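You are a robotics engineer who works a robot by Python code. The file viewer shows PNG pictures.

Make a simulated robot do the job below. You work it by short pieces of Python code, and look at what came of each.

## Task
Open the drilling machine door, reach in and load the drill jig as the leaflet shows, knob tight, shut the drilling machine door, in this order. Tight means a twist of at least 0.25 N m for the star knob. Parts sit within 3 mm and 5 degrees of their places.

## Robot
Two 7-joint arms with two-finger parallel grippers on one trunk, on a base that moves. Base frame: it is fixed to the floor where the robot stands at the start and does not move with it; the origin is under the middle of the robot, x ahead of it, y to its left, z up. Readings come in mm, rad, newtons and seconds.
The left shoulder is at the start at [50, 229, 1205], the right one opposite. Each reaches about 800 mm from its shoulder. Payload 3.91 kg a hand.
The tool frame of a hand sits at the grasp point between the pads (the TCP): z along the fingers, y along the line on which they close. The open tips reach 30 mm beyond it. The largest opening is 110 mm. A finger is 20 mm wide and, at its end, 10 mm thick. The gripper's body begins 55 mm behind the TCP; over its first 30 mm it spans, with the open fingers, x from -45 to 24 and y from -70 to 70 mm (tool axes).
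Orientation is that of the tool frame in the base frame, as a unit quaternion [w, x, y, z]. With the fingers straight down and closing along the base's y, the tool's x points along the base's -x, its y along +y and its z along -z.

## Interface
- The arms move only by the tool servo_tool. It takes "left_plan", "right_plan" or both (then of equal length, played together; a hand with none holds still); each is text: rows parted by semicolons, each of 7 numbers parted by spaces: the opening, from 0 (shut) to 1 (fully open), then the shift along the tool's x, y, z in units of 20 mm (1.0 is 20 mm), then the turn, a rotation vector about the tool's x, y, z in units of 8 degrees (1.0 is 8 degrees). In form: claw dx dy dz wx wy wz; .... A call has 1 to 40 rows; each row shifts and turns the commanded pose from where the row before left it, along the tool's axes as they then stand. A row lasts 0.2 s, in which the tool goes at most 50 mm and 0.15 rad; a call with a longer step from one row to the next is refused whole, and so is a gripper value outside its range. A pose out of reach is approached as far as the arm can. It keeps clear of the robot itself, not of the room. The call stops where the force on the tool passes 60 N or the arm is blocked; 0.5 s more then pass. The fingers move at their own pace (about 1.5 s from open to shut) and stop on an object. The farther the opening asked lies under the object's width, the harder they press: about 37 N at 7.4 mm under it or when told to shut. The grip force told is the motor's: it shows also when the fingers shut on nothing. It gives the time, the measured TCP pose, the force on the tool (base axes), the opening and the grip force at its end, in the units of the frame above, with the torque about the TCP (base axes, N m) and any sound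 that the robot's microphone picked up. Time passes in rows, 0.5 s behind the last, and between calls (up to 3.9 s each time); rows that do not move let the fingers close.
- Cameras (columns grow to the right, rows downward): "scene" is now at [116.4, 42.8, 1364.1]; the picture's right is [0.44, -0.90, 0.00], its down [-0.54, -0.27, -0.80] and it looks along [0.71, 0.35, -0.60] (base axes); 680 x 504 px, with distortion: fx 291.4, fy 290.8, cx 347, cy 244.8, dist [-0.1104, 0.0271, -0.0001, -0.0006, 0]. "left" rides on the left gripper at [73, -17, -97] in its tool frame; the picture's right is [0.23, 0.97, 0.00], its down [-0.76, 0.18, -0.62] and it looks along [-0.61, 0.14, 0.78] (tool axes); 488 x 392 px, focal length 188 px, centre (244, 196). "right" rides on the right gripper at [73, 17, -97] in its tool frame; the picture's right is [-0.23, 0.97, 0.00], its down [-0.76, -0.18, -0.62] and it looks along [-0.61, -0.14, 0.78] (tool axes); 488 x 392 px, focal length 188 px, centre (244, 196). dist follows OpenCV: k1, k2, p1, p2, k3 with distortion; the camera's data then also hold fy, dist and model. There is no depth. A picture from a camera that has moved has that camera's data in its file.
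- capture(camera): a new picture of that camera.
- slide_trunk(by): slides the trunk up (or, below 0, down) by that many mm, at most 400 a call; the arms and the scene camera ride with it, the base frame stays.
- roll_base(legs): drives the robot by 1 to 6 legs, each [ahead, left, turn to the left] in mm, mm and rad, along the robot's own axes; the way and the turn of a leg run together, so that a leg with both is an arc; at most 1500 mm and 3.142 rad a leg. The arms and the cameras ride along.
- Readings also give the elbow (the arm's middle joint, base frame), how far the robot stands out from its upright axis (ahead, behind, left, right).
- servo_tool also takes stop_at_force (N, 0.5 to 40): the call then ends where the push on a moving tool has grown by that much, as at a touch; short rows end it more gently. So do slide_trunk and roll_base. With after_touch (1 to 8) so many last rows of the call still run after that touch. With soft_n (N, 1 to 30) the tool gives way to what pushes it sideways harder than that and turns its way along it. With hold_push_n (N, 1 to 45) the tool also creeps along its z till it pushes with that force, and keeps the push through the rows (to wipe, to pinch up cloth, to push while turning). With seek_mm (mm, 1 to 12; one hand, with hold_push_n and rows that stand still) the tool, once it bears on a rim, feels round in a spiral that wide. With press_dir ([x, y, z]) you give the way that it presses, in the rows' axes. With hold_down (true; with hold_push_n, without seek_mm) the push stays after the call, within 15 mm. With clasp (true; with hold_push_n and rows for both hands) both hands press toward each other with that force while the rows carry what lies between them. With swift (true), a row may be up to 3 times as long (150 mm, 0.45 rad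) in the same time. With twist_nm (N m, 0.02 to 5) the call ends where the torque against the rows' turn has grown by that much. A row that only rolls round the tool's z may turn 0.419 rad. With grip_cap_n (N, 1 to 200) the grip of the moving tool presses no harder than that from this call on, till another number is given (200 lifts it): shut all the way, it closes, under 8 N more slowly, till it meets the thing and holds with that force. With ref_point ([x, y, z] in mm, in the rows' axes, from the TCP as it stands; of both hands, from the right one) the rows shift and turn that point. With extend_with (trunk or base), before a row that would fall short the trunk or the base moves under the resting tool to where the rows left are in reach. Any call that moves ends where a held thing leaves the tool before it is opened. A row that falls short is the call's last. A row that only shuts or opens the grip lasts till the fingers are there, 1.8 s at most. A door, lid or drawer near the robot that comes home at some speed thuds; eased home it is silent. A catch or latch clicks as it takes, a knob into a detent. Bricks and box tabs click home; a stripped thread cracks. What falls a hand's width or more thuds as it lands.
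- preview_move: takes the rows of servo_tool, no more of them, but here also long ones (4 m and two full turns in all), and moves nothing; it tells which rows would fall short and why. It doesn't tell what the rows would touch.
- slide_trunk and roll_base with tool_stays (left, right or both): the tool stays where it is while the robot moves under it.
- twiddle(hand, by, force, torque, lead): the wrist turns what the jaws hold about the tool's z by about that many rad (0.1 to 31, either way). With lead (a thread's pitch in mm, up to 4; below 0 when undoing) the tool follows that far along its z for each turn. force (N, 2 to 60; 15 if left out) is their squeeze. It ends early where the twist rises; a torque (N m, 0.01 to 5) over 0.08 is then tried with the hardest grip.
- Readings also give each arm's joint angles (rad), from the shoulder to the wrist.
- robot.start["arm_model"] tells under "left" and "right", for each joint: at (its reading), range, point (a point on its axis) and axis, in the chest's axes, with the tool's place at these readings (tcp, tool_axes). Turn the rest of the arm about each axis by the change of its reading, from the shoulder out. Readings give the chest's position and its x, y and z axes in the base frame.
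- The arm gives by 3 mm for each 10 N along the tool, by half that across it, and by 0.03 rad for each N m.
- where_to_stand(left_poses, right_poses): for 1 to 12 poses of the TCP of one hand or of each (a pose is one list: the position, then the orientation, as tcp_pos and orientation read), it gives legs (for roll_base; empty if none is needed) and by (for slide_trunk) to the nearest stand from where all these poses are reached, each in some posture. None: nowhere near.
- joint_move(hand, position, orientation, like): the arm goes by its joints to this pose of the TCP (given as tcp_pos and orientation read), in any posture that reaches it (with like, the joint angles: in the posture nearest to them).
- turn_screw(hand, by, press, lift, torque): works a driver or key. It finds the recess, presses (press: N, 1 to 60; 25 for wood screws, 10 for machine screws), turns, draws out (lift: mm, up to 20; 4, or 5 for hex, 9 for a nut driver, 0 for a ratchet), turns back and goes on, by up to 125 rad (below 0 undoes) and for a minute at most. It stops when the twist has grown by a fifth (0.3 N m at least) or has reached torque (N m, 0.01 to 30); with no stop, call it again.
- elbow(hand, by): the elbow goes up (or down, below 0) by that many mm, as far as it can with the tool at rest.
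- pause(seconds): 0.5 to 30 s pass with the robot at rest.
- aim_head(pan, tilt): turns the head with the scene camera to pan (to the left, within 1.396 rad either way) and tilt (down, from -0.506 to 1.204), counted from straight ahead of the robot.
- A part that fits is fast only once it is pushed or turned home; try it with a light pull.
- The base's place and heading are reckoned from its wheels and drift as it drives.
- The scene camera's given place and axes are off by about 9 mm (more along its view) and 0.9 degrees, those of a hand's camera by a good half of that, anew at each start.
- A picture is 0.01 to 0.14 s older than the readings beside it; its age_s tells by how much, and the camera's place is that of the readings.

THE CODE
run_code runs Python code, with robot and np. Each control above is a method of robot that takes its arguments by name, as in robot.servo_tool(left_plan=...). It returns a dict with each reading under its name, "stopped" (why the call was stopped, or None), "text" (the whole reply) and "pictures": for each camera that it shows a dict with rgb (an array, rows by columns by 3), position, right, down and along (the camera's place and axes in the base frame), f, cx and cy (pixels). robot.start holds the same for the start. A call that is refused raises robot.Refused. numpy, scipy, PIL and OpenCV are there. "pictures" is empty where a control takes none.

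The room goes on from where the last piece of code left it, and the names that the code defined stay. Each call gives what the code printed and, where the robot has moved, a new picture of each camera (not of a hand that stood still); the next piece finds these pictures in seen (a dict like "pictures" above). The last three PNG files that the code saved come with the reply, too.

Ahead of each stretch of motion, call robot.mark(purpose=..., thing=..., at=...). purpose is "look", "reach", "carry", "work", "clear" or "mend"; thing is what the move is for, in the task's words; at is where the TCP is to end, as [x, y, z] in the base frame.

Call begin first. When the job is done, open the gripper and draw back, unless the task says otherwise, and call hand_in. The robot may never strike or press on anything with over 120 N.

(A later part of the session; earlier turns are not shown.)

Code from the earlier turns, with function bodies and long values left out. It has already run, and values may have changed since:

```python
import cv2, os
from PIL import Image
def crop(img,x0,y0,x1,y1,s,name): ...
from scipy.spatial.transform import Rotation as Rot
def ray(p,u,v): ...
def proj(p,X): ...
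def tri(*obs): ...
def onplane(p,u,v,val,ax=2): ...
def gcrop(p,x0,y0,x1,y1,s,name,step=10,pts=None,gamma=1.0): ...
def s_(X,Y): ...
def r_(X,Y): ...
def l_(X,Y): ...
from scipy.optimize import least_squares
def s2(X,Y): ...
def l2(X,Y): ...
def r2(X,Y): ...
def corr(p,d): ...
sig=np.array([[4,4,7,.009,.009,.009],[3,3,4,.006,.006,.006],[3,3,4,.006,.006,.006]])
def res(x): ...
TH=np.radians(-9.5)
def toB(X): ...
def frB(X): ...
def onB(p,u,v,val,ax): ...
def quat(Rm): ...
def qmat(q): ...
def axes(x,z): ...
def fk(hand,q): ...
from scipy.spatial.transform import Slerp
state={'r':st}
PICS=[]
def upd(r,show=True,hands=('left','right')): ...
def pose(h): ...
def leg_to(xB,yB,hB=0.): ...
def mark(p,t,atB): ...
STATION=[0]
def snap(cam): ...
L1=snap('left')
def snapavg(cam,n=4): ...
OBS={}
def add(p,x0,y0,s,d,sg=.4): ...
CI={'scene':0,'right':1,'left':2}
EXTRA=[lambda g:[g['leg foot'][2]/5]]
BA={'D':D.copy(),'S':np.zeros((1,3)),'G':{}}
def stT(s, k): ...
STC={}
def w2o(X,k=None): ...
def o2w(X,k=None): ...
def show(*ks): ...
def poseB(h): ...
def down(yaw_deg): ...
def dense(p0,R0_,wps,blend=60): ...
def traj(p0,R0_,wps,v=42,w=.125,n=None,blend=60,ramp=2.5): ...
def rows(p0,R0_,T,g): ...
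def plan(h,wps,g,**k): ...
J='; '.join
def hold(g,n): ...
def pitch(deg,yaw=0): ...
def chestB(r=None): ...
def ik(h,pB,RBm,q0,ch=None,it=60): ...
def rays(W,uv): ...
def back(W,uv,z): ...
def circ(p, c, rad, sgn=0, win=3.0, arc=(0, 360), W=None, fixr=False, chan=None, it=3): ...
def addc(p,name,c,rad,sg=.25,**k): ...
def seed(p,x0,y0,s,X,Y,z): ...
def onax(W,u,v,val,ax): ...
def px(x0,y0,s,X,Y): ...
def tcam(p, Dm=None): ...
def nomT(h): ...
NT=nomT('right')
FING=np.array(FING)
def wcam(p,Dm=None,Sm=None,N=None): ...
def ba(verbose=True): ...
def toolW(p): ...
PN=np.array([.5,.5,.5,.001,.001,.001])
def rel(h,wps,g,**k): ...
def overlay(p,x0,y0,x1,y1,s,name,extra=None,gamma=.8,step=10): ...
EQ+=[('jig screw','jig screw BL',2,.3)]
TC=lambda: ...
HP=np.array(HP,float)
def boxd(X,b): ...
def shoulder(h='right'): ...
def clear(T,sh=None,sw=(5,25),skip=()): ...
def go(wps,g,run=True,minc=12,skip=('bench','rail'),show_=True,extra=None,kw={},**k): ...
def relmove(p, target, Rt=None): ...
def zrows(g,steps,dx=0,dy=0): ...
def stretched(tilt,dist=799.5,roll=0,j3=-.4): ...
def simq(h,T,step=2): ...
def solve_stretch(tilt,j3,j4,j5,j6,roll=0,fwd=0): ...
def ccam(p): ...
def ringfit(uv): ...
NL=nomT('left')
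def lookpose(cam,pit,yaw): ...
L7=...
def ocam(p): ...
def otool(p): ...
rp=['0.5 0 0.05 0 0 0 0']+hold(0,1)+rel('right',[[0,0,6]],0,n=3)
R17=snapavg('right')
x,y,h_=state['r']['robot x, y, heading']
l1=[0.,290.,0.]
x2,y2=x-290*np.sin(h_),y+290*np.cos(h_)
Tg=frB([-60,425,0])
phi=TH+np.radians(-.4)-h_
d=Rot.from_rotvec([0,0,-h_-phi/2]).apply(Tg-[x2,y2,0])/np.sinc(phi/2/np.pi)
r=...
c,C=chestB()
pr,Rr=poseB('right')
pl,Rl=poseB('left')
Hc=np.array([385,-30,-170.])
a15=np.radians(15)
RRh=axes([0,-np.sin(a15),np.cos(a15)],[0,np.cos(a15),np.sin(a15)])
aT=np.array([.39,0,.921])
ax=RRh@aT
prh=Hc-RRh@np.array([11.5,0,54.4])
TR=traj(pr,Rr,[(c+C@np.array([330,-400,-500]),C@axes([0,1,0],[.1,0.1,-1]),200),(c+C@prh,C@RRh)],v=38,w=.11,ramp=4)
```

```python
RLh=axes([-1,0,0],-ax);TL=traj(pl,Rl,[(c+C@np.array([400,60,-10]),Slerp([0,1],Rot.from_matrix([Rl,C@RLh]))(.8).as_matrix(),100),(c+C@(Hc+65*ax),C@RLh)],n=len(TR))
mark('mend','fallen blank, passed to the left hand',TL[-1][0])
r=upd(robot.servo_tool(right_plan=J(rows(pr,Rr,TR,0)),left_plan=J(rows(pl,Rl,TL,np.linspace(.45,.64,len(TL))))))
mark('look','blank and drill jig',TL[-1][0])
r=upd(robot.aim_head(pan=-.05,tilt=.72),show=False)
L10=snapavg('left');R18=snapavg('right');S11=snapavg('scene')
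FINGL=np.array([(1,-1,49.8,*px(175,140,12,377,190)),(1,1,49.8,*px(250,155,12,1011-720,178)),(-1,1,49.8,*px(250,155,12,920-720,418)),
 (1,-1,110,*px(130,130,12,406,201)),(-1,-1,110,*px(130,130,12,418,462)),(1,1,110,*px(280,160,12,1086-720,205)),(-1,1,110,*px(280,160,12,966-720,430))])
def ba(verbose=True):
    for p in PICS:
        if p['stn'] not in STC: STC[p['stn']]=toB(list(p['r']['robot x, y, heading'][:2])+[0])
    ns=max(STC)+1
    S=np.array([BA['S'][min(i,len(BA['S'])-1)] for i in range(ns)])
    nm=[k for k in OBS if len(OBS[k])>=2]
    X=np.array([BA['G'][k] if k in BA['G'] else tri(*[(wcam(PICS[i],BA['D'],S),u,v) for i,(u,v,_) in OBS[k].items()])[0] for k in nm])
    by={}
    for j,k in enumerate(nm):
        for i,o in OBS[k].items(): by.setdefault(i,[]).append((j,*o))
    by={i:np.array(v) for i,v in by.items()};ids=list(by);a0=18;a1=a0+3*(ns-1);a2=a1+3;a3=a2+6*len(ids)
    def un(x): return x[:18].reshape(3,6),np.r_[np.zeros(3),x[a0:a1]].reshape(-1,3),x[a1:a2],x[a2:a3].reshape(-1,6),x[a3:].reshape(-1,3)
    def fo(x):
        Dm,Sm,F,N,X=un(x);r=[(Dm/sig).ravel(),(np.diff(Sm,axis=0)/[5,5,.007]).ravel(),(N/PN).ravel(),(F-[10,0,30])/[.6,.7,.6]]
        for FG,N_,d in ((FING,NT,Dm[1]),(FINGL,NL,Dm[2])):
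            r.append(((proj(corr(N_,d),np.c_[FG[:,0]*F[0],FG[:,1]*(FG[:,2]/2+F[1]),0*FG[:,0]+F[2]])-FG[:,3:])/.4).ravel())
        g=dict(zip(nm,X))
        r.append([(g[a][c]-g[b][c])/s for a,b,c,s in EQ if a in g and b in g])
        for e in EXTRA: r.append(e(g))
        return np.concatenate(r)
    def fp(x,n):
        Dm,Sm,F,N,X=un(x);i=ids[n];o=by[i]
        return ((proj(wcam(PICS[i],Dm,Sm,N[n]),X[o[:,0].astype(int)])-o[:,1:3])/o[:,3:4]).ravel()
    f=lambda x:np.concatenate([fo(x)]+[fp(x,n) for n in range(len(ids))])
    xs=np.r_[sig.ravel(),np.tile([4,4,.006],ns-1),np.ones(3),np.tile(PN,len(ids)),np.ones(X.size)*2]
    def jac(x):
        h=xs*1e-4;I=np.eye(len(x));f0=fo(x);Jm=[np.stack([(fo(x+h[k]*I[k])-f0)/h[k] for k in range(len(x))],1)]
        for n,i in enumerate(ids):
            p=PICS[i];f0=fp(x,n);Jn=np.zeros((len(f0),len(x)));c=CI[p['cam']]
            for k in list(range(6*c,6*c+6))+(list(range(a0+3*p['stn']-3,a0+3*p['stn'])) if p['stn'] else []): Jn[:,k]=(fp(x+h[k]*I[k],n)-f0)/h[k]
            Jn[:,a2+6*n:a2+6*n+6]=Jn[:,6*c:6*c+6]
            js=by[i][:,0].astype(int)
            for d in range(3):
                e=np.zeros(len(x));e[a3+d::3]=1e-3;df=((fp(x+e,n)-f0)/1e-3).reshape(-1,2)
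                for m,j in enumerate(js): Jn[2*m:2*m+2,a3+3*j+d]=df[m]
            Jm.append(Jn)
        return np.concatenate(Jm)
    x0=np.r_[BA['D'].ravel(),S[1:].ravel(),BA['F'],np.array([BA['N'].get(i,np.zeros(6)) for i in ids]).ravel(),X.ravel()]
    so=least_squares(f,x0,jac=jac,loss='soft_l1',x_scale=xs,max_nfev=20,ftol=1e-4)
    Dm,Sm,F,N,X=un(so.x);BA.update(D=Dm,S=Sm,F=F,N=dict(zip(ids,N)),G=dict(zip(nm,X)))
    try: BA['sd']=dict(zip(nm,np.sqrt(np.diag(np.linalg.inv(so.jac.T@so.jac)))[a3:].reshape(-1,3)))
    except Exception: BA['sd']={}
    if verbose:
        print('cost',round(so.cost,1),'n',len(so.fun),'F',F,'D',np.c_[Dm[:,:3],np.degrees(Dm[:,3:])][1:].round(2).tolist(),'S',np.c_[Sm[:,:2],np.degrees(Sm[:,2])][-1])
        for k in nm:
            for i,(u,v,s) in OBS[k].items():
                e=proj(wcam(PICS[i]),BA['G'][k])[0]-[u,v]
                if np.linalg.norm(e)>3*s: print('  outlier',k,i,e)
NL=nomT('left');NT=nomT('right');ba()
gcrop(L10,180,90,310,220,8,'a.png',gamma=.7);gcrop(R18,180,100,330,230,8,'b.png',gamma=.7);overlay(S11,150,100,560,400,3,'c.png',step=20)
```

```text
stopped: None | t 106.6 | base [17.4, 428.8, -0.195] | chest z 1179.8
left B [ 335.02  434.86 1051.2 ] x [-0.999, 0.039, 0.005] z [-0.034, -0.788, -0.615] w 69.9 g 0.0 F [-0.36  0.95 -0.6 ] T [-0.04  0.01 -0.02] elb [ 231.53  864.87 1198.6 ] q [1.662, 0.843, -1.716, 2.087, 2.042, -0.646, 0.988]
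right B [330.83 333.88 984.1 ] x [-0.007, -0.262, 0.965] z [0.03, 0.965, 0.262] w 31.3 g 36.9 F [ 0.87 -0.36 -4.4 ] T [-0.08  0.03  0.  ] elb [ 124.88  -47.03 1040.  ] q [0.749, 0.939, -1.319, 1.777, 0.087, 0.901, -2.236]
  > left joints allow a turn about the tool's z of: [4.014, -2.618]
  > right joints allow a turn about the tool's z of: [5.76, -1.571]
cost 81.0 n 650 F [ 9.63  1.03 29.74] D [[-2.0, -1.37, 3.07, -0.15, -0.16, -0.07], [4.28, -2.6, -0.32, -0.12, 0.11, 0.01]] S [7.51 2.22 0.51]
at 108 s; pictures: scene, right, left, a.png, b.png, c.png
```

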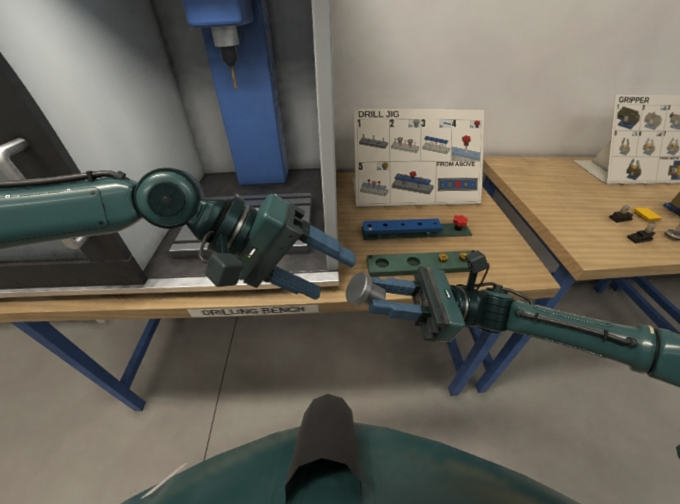

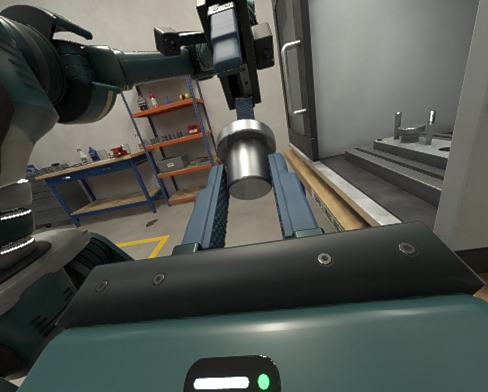

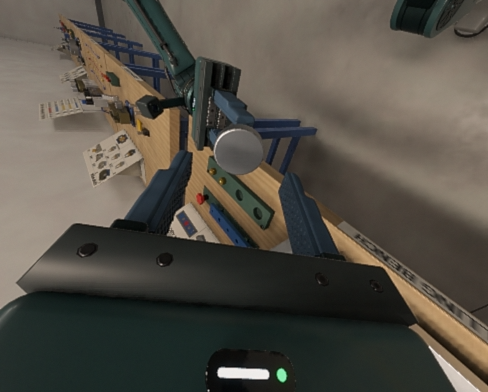

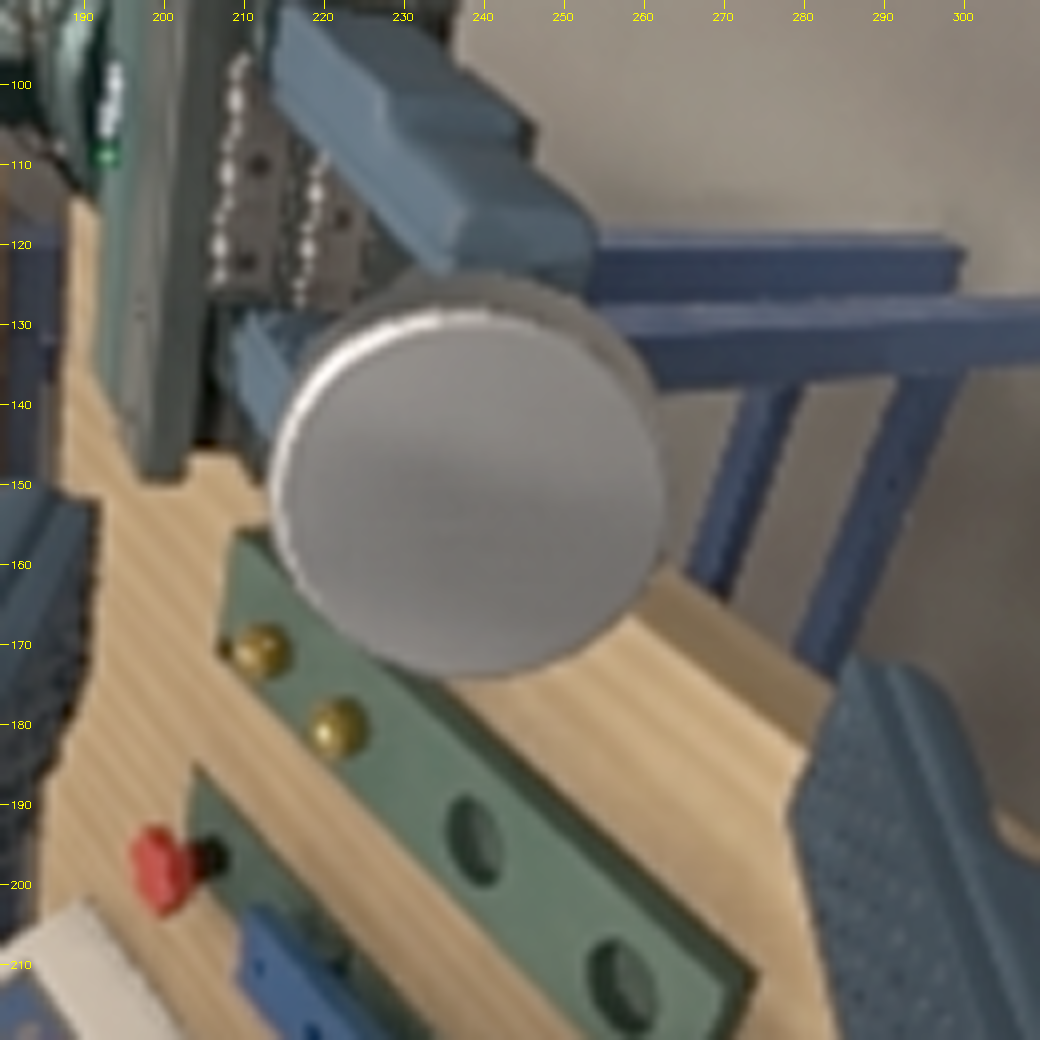

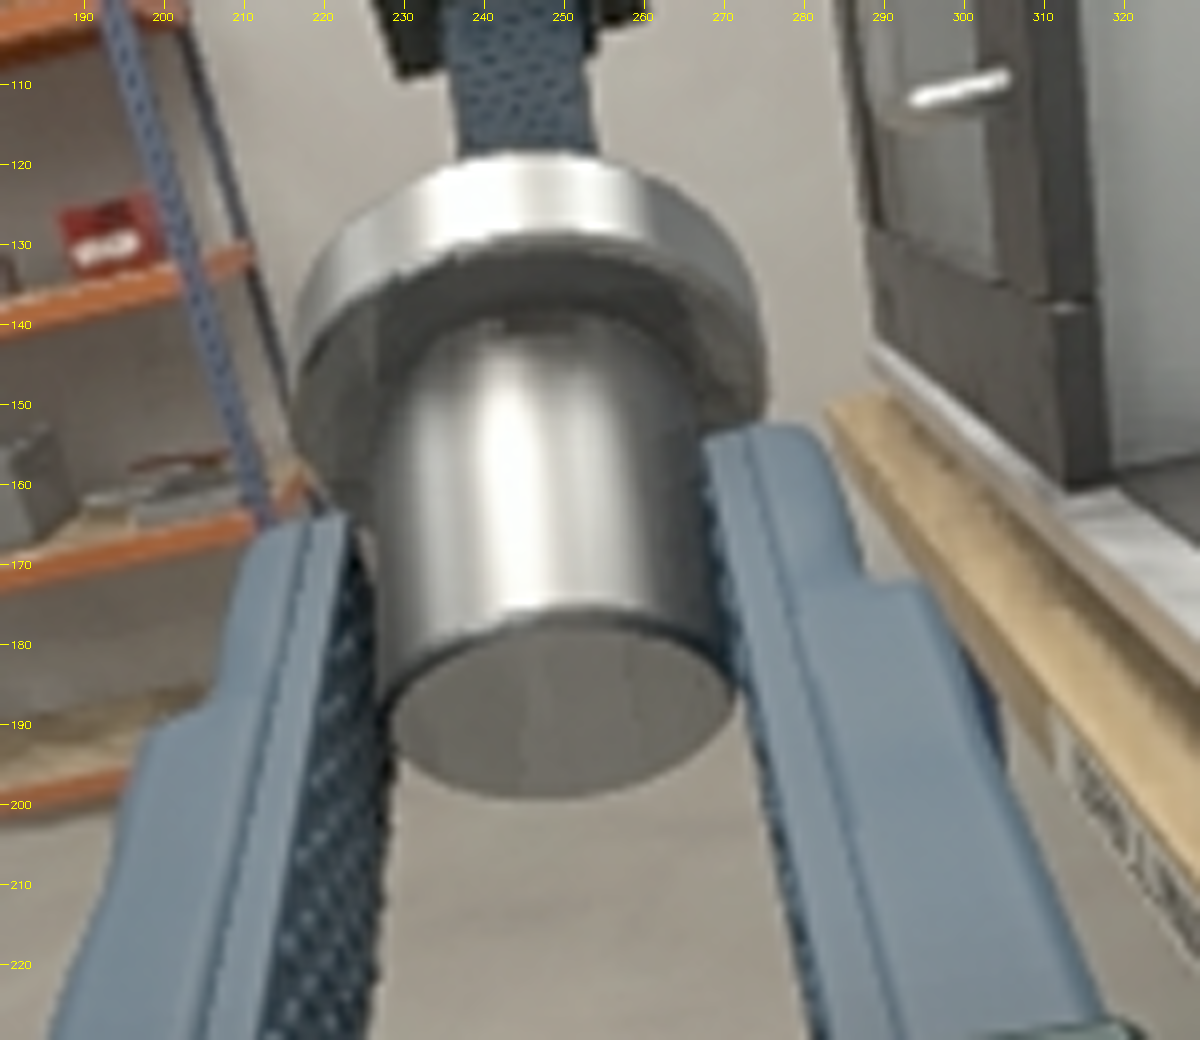

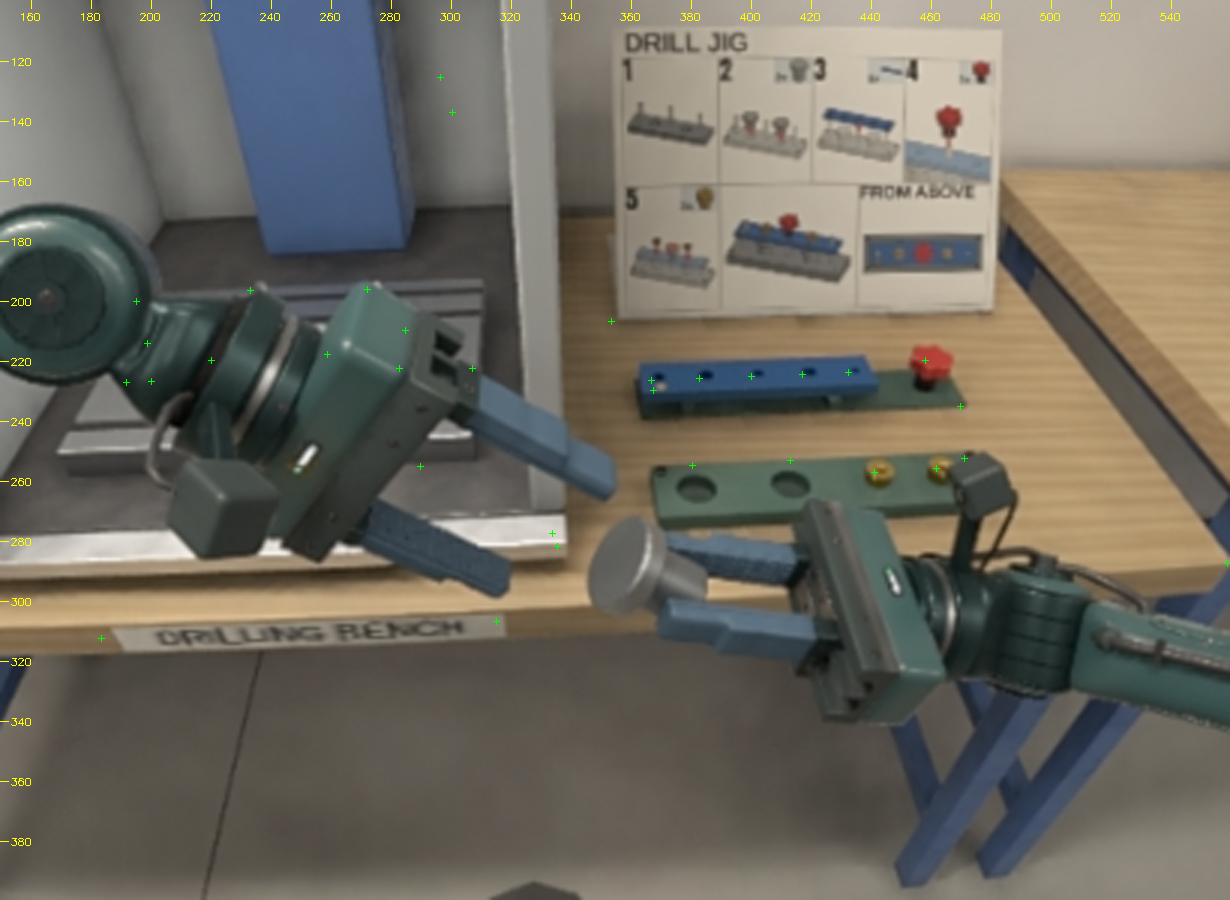

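```python
TCL=lambda: corr(NL,BA['D'][2])
pr,Rr=poseB('right');pl,Rl=poseB('left')
print('predicted',(pr+Rr@np.array([11.5,0,54.4])-pl)@Rl,(Rr@aT)@Rl)
for z in (62,64,66,68):
    c0=back(TCL(),[px(180,90,8,468,494)],z)[0];c1,rad,e,E=circ(L10,c0,23.4,W=TCL(),win=1.5);print(c1,rad,e)
add(S11,150,100,3,{'plate hL':(658,377),'plate bL':(706,375),'plate mid':(757,374),'plate bR':(809,372),'plate hR':(854,370),'plate dot':(660,386),'knob':(931,358),'bushL':(880,468),'leaf BL':(618,319),'label R top':(506,616),'label L top':(112,632),'tray2 corner':(967,404)},.6)
add(L10,180,90,8,{'knob':(156,872),'plate hR':(260,968),'tray2 corner':(196,762)},.6)
ba();show('holeR','plate mid')
```

```text
predicted [ 0.6   1.16 66.38] [ 0.01 -0.   -1.  ]
[ 3.04 -0.8  62.  ] 24.191070773186887 0.2633308273337942
[-0.03 -1.02 64.  ] 22.698109184879776 0.206511807864592
[-1.05 -0.8  66.  ] 23.03346260667517 0.23917125901523661
[-1.96 -0.71 68.  ] 23.27571694297536 0.1847262325864385
cost 82.7 n 692 F [ 9.63  1.03 29.66] D [[-1.99, -1.33, 3.0, -0.16, -0.16, -0.07], [4.27, -2.6, -0.38, -0.14, 0.11, 0.01]] S [3.42 7.13 0.73]
holeR            [688.19 600.64 892.3 ] odo [686.86 584.05 892.3 ] sd [1.19 0.96 0.87]
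plate mid        [711.15 221.51 828.53] odo [704.97 204.66 828.53] sd [1.18 0.84 0.93]
at 108 s; pictures: none, as the robot has not moved
```

```python
pl,Rl=poseB('left');tg=pl+Rl@np.array([-.5,0,57.5])
mark('mend','fallen blank, passed to the left hand',tg)
r=upd(robot.servo_tool(left_plan=J(plan('left',[(tg,None)],.6,v=16)+hold(0,1))))
L11=snapavg('left');gcrop(L11,180,100,310,230,8,'a.png',gamma=.7)
```

```text
stopped: None | t 111.2 | base [17.4, 428.8, -0.195] | chest z 1181.1
left B [ 333.51  389.99 1014.8 ] x [-0.999, 0.033, 0.005] z [-0.029, -0.789, -0.614] w 47.4 g 36.3 F [-0.89  0.46  0.1 ] T [ 0.01 -0.01  0.  ] elb [ 264.44  820.9  1193.9 ] q [1.648, 0.675, -1.827, 2.032, 1.915, -0.49, 1.098]
right B [330.95 333.8  983.9 ] x [-0.005, -0.259, 0.966] z [0.032, 0.965, 0.259] w 31.3 g 37.1 F [ 1.2  0.1 -3.3] T [-0.15  0.05 -0.04] elb [ 124.42  -50.36 1037.6 ] q [0.759, 0.939, -1.337, 1.772, 0.099, 0.902, -2.25]
  > left joints allow a turn about the tool's z of: [4.189, -2.618]
at 111 s; pictures: scene, left, a.png
```

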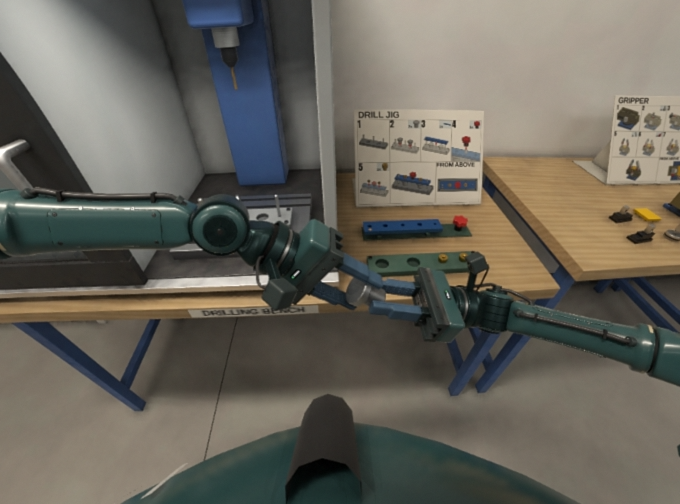

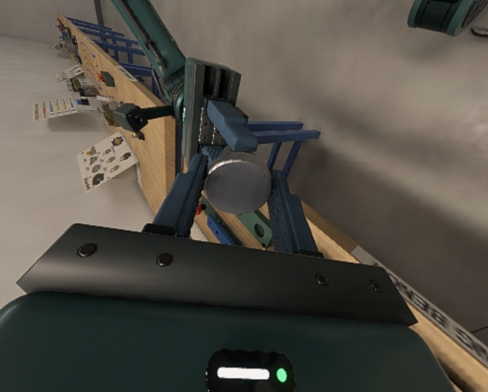

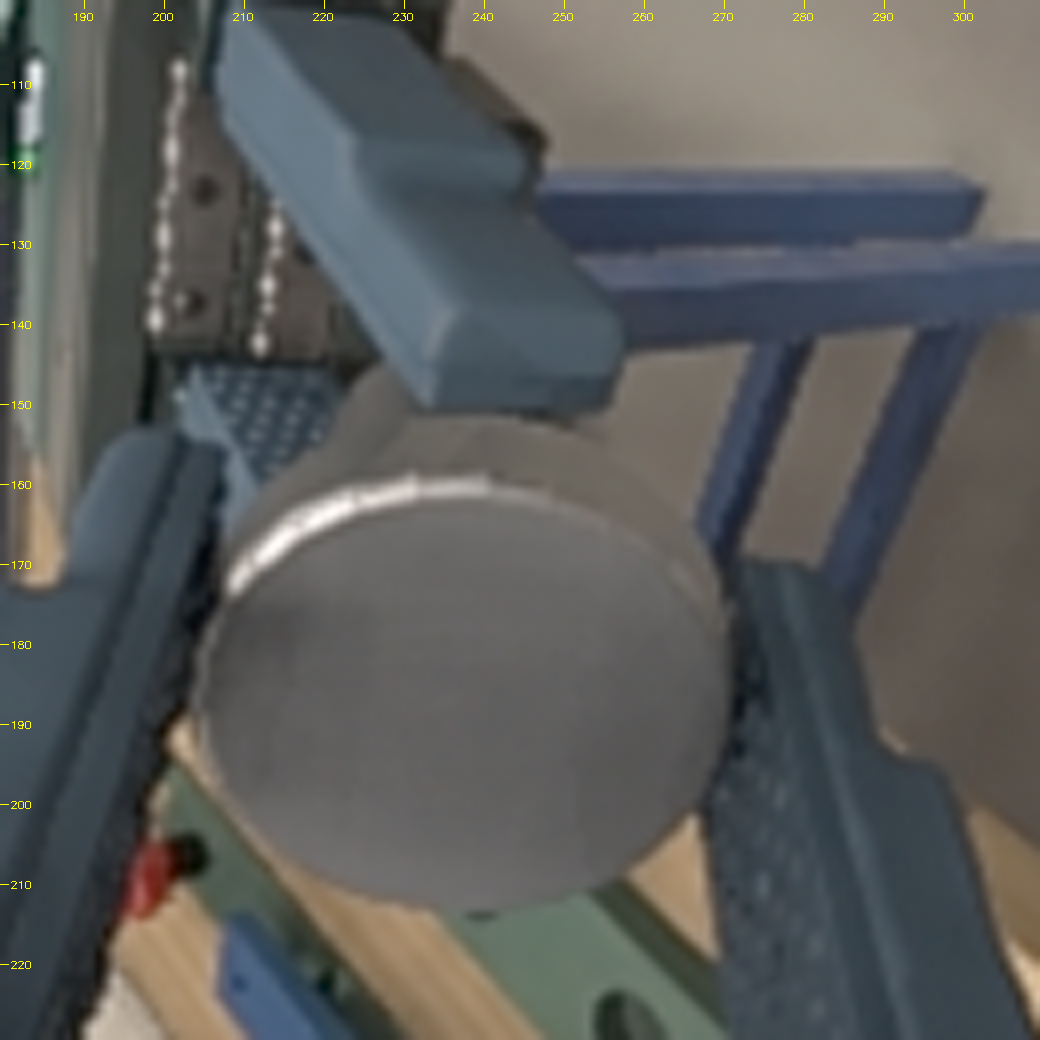

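```python
c,C=chestB();pr,Rr=poseB('right');pl,Rl=poseB('left');YAW=90-np.degrees(BA['S'][-1][2])
hd=np.degrees(state['r']['robot x, y, heading'][2]-TH);YT=90+hd
TR=traj(pr,Rr,[(pr-60*Rr[:,2],Rr,40),(c+C@np.array([390,-165,-200]),down(YT))],v=36,w=.13)
TL=traj(pl,Rl,[(c+C@np.array([400,235,-115]),down(YT))],v=36,w=.125)
n=max(len(TR),len(TL)+2)
rp=hold(.55,1)+rows(pr,Rr,TR,.55)+hold(.55,n-len(TR));lp=hold(0,3)+rows(pl,Rl,TL,0)+hold(0,n-2-len(TL))
t=robot.preview_move(right_plan=J(rp),left_plan=J(lp))['text'];print(n,t)
TRp=TR+[TR[-1]]*(n-len(TR));TLp=[(pl,Rl)]*2+TL+[TL[-1]]*(n-2-len(TL))
print([round(float(min(np.linalg.norm((a[0]+HP[:,:3]@a[1].T)[:,None]-(b[0]+HP[:,:3]@b[1].T)[None],axis=2).ravel()-(HP[:,3][:,None]+HP[:,3][None]).ravel()))) for a,b in zip(TRp,TLp)])
if t.startswith('every'):
    mark('carry','first blank for the drill jig',[687,584,935])
    r=upd(robot.servo_tool(right_plan=J(rp),left_plan=J(lp)))
    if r['stopped'] is None and r['left_width']>45:
        r=upd(robot.roll_base(legs=[leg_to(122,345,np.radians(YAW-90))]));STATION[0]=7
        print(toB(r['robot x, y, heading'][:2]+[0]),np.degrees(r['robot x, y, heading'][2]-TH))
        L12=snapavg('left');R19=snapavg('right');S12=snapavg('scene')
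        overlay(L12,190,0,488,240,4,'a.png');overlay(R19,190,0,488,240,4,'b.png')
```

```text
19 every row is in reach
[-9, 11, 41, 54, 74, 94, 114, 135, 155, 175, 195, 215, 223, 227, 233, 240, 245, 246, 247]
stopped: None | t 116.1 | base [17.4, 428.8, -0.195] | chest z 1180.3
left B [ 354.28  645.73 1066.8 ] x [0.028, 1.0, 0.003] z [-0.0, 0.003, -1.0] w 47.4 g 37.1 F [-0.34 -0.97 -3.7 ] T [0.   0.   0.01] elb [ 189.9   897.96 1233.2 ] q [1.876, 0.998, -1.674, 2.025, 1.787, -1.639, -0.543]
right B [332.68 247.1  983.9 ] x [0.032, 0.999, 0.006] z [-0.0, 0.006, -1.0] w 60.6 g 0.1 F [ 0.81  0.64 -0.4 ] T [0.01 0.02 0.05] elb [ 209.69  -19.46 1233.6 ] q [1.836, 0.798, -1.904, 2.073, -1.473, 1.356, -0.335]
  > left joints allow a turn about the tool's z of: [2.443, -3.491]
  > right joints allow a turn about the tool's z of: [3.316, -2.618]
stopped: None | t 118.0 | base [172.6, 320.9, -0.18] | chest z 1180.2
left B [ 522.4   571.76 1068.3 ] x [0.011, 1.0, 0.002] z [0.004, 0.002, -1.0] w 47.4 g 36.9 F [ 0.26  0.25 -4.2 ] T [ 0.04  0.02 -0.01] elb [ 353.38  820.78 1234.  ] q [1.878, 1.0, -1.674, 2.03, 1.782, -1.637, -0.539]
right B [504.92 172.1  982.7 ] x [0.02, 1.0, 0.004] z [0.001, 0.004, -1.0] w 60.6 g 0.1 F [-0.05  1.51  0.2 ] T [ 0.    0.03 -0.01] elb [ 386.71  -96.4  1234.5 ] q [1.836, 0.796, -1.904, 2.075, -1.477, 1.356, -0.332]
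[117.27 344.99   0.  ] -0.8132403123548171
at 118 s; pictures: scene, right, left, a.png, b.png
```

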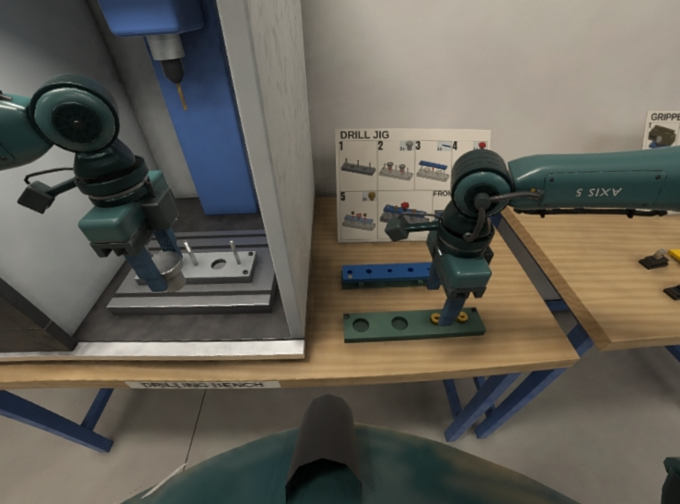

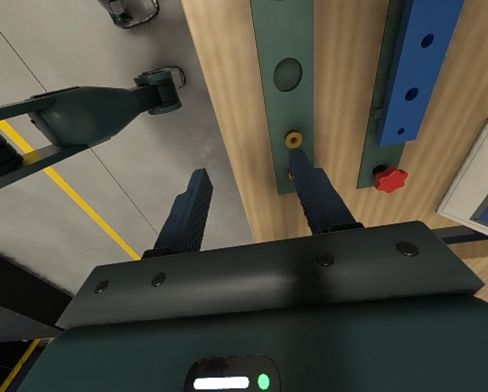

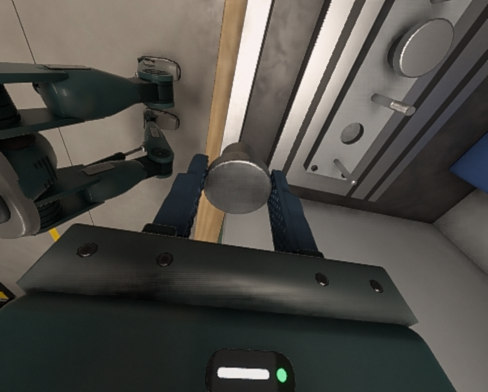

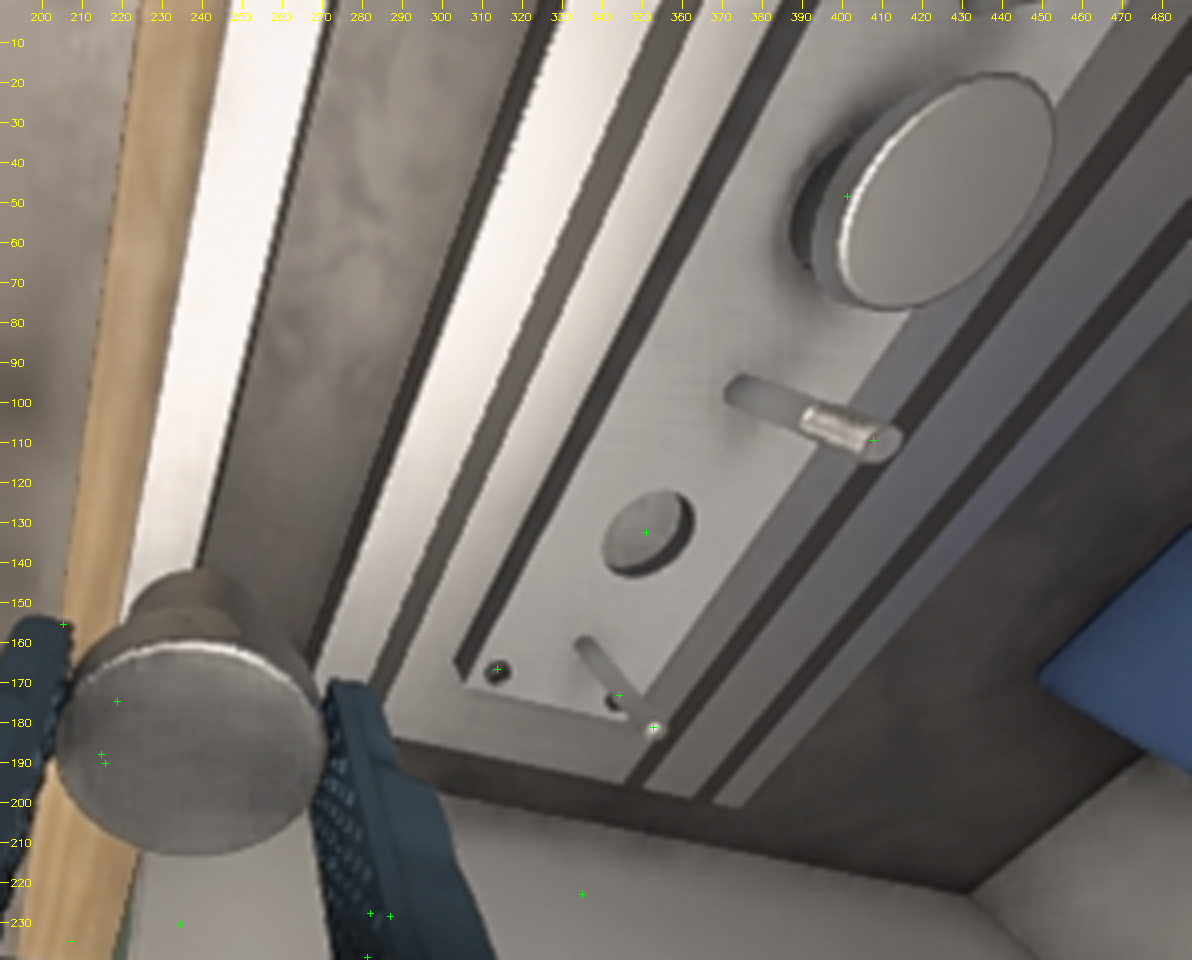

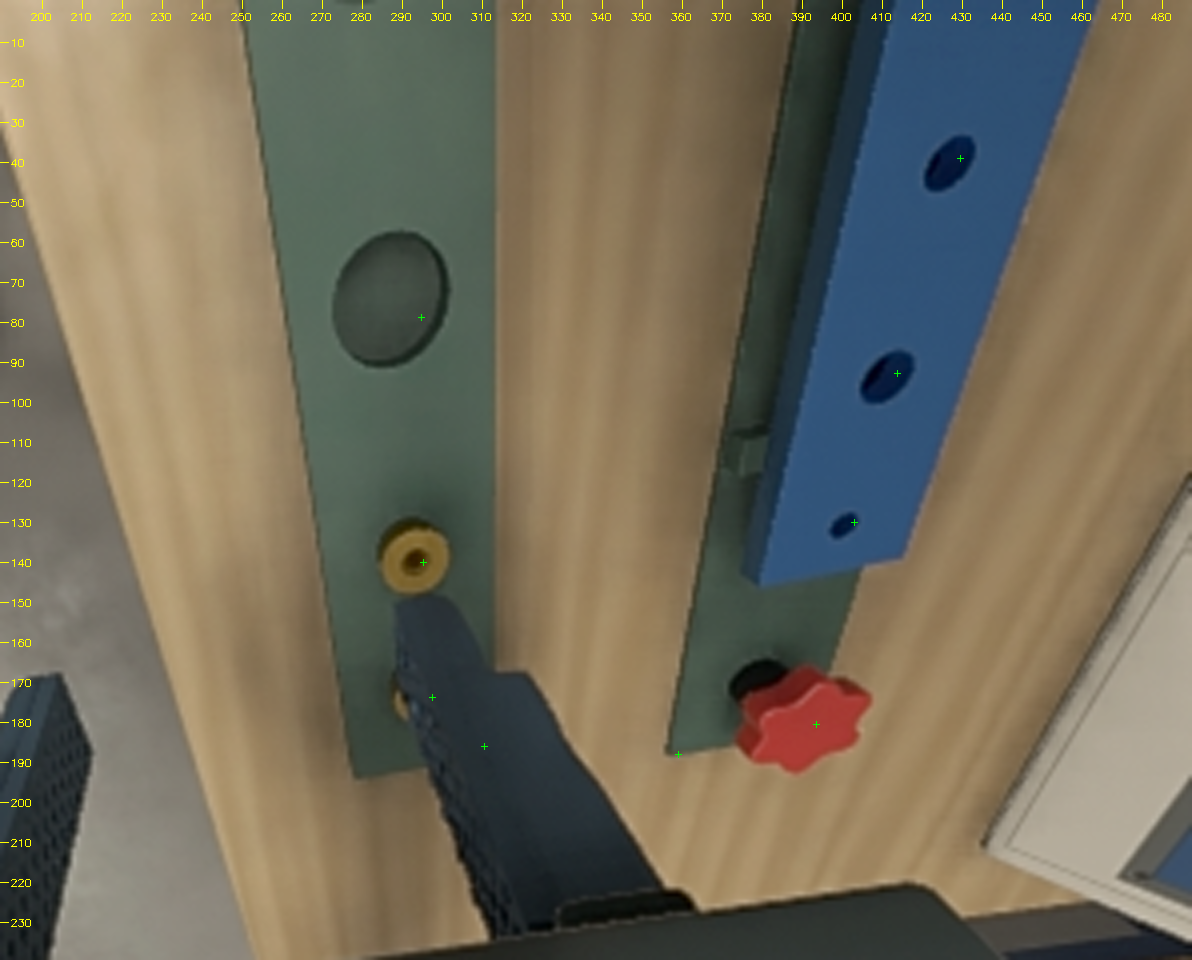

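```python
addc(L12,'holeR',seed(L12,190,0,4,648,533,892.3),16.2,sgn=1,win=2)
add(L12,190,0,4,{'jig screw FR':(497,672),'pinR top':(654,730),'stud top':(885,442)},.4)
addc(R19,'plate mid',seed(R19,190,0,4,949,163,828.5),5.5,sgn=1,win=2);addc(R19,'plate bR',seed(R19,190,0,4,887,377,828.5),7,sgn=1,win=2)
addc(R19,'plate hR',seed(R19,190,0,4,844,525,828.5),4,sgn=1,win=2);addc(R19,'bushL',seed(R19,190,0,4,416,560,831),11,sgn=-1,win=2)
add(R19,190,0,4,{'knob':(806,724),'tray2 corner':(667,753)},.5)
ba();show('holeR','plate mid','plate hR','plate hL','knob')
c1,rad,e,E=circ(L12,np.r_[BA['G']['holeL'][:2],925],23.4,win=2);print('seated blank',c1,rad,e,BA['G']['holeL'])
Es=[]
for z in (7,8,9,10):
    c1,rad,e,E=circ(L12,[0,0,z],23.4,W=TCL(),win=2);print('top',c1,rad,e)
Es.append(E)
for z in (51,53,55):
    c1,rad,e,E=circ(L12,[-1,0,z],15.7,W=TCL(),win=2.5,arc=(-55,55),sgn=1);print('stem',c1,rad,e)
Es.append(E)
gcrop(L12,190,125,290,225,10,'a.png',pts=np.concatenate(Es)[::3],gamma=.8)
```

```text
holeR 42 [689.79 599.36 892.3 ] r 16.29 err 0.14 72
plate mid 43 [709.05 220.69 828.5 ] r 5.54 err 0.08 72
plate bR 43 [708.45 170.9  828.5 ] r 6.94 err 0.1 72
plate hR 43 [707.94 126.06 828.5 ] r 4.03 err 0.13 72
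bushL 43 [568.66 147.47 831.  ] r 11.2 err 0.14 72
cost 88.7 n 727 F [ 9.63  1.03 29.67] D [[-2.01, -1.42, 2.89, -0.2, -0.16, -0.04], [4.26, -2.62, -0.3, -0.14, 0.12, 0.01]] S [5.26 5.54 1.2 ]
holeR            [688.27 600.57 892.39] odo [688.13 583.11 892.39] sd [1.16 0.92 0.86]
plate mid        [711.29 221.49 828.53] odo [703.19 203.63 828.53] sd [1.17 0.83 0.91]
plate hR         [710.98 126.64 828.62] odo [700.89 108.81 828.62] sd [1.19 0.89 0.93]
plate hL         [711.54 316.16 828.67] odo [705.43 298.27 828.67] sd [1.41 0.94 0.96]
knob             [710.99  51.7  838.55] odo [699.34  33.89 838.55] sd [1.61 1.13 1.45]
seated blank [689.23 701.46 925.  ] 23.119255907027433 0.15487844461300782 [688.55 700.62 892.47]
top [ 0.57 -0.32  7.  ] 22.86345796071841 0.12567979421093156
top [-0.18 -0.19  8.  ] 23.082669111386565 0.12538784768850242
top [-0.92 -0.06  9.  ] 23.304705120165316 0.11475454551473163
top [-1.65  0.06 10.  ] 23.525382449618736 0.1283840307458579
stem [ 2.18 -0.49 51.  ] 14.470620316808857 0.08070264500027235
stem [ 1.12 -0.31 53.  ] 14.702273094075595 0.0855171077530219
stem [ 0.11 -0.13 55.  ] 14.903111986045085 0.08338346723837375
at 118 s; pictures: a.png
```

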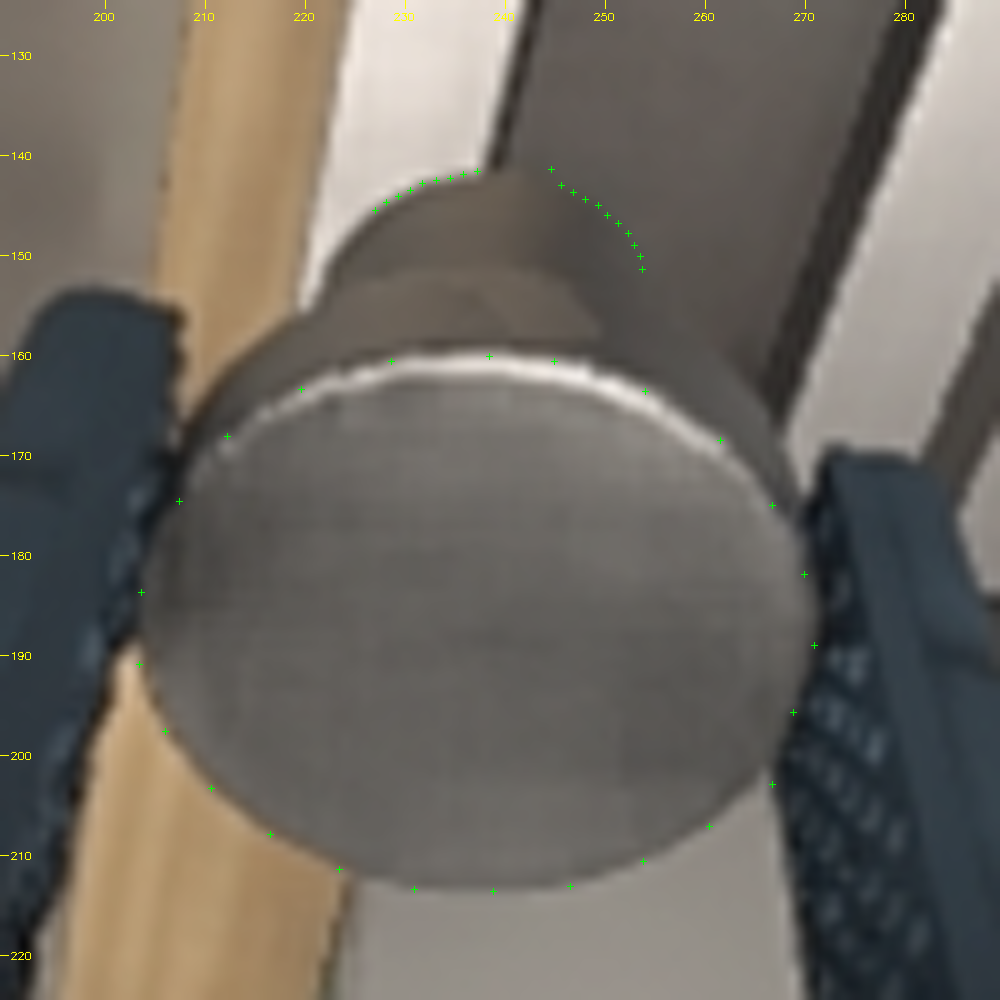

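```python
YAW=90-np.degrees(BA['S'][-1][2]);h=w2o(BA['G']['holeR']);pm=w2o(BA['G']['plate mid'])
d=BA['G']['plate hL']-BA['G']['plate hR'];PYAW=np.degrees(np.arctan2(d[1],d[0]))-np.degrees(BA['S'][-1][2]);print(YAW,PYAW)
print('plate width',np.linalg.norm(np.diff(back(wcam(R19),[px(190,0,4,762,585),px(190,0,4,905,557)],828.5),axis=0)))
lp=plan('left',[((h[0]-10,h[1],1050),down(YAW),45),((h[0],h[1]+.3,990),None)],0,v=30)
rp=plan('right',[((pm[0]-10,pm[1],960),down(PYAW),45),((pm[0],pm[1],905),None)],.6,n=len(lp))
t=robot.preview_move(right_plan=J(rp),left_plan=J(lp))['text'];print(len(lp),t)
if t.startswith('every'):
    mark('carry','first blank for the drill jig',[h[0],h[1],935])
    r=upd(robot.servo_tool(right_plan=J(rp),left_plan=J(lp)))
    L13=snapavg('left');R20=snapavg('right')
    overlay(L13,170,20,330,230,6,'a.png');overlay(R20,170,0,330,240,5,'b.png')
```

```text
88.79857189872965 88.62755333664683
plate width 45.29491005383879
10 every row is in reach
stopped: None | t 121.1 | base [173.1, 320.6, -0.18] | chest z 1185.3
left B [686.85 583.26 990.1 ] x [0.021, 1.0, 0.001] z [-0.002, 0.001, -1.0] w 47.4 g 36.6 F [ 0.38  0.16 -3.7 ] T [0.   0.   0.01] elb [ 430.96  741.9  1199.9 ] q [1.639, 0.66, -1.707, 1.279, 1.648, -1.496, -0.963]
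right B [705.25 202.48 905.8 ] x [0.02, 1.0, 0.004] z [0.001, 0.004, -1.0] w 66.2 g 0.0 F [ 0.54  0.39 -0.8 ] T [-0.    0.01  0.03] elb [ 467.08   34.67 1169.1 ] q [1.539, 0.307, -1.854, 1.023, -1.44, 1.304, -0.867]
  > left joints allow a turn about the tool's z of: [1.92, -4.014]
  > right joints allow a turn about the tool's z of: [3.84, -2.094]
at 121 s; pictures: scene, right, left, a.png, b.png
```

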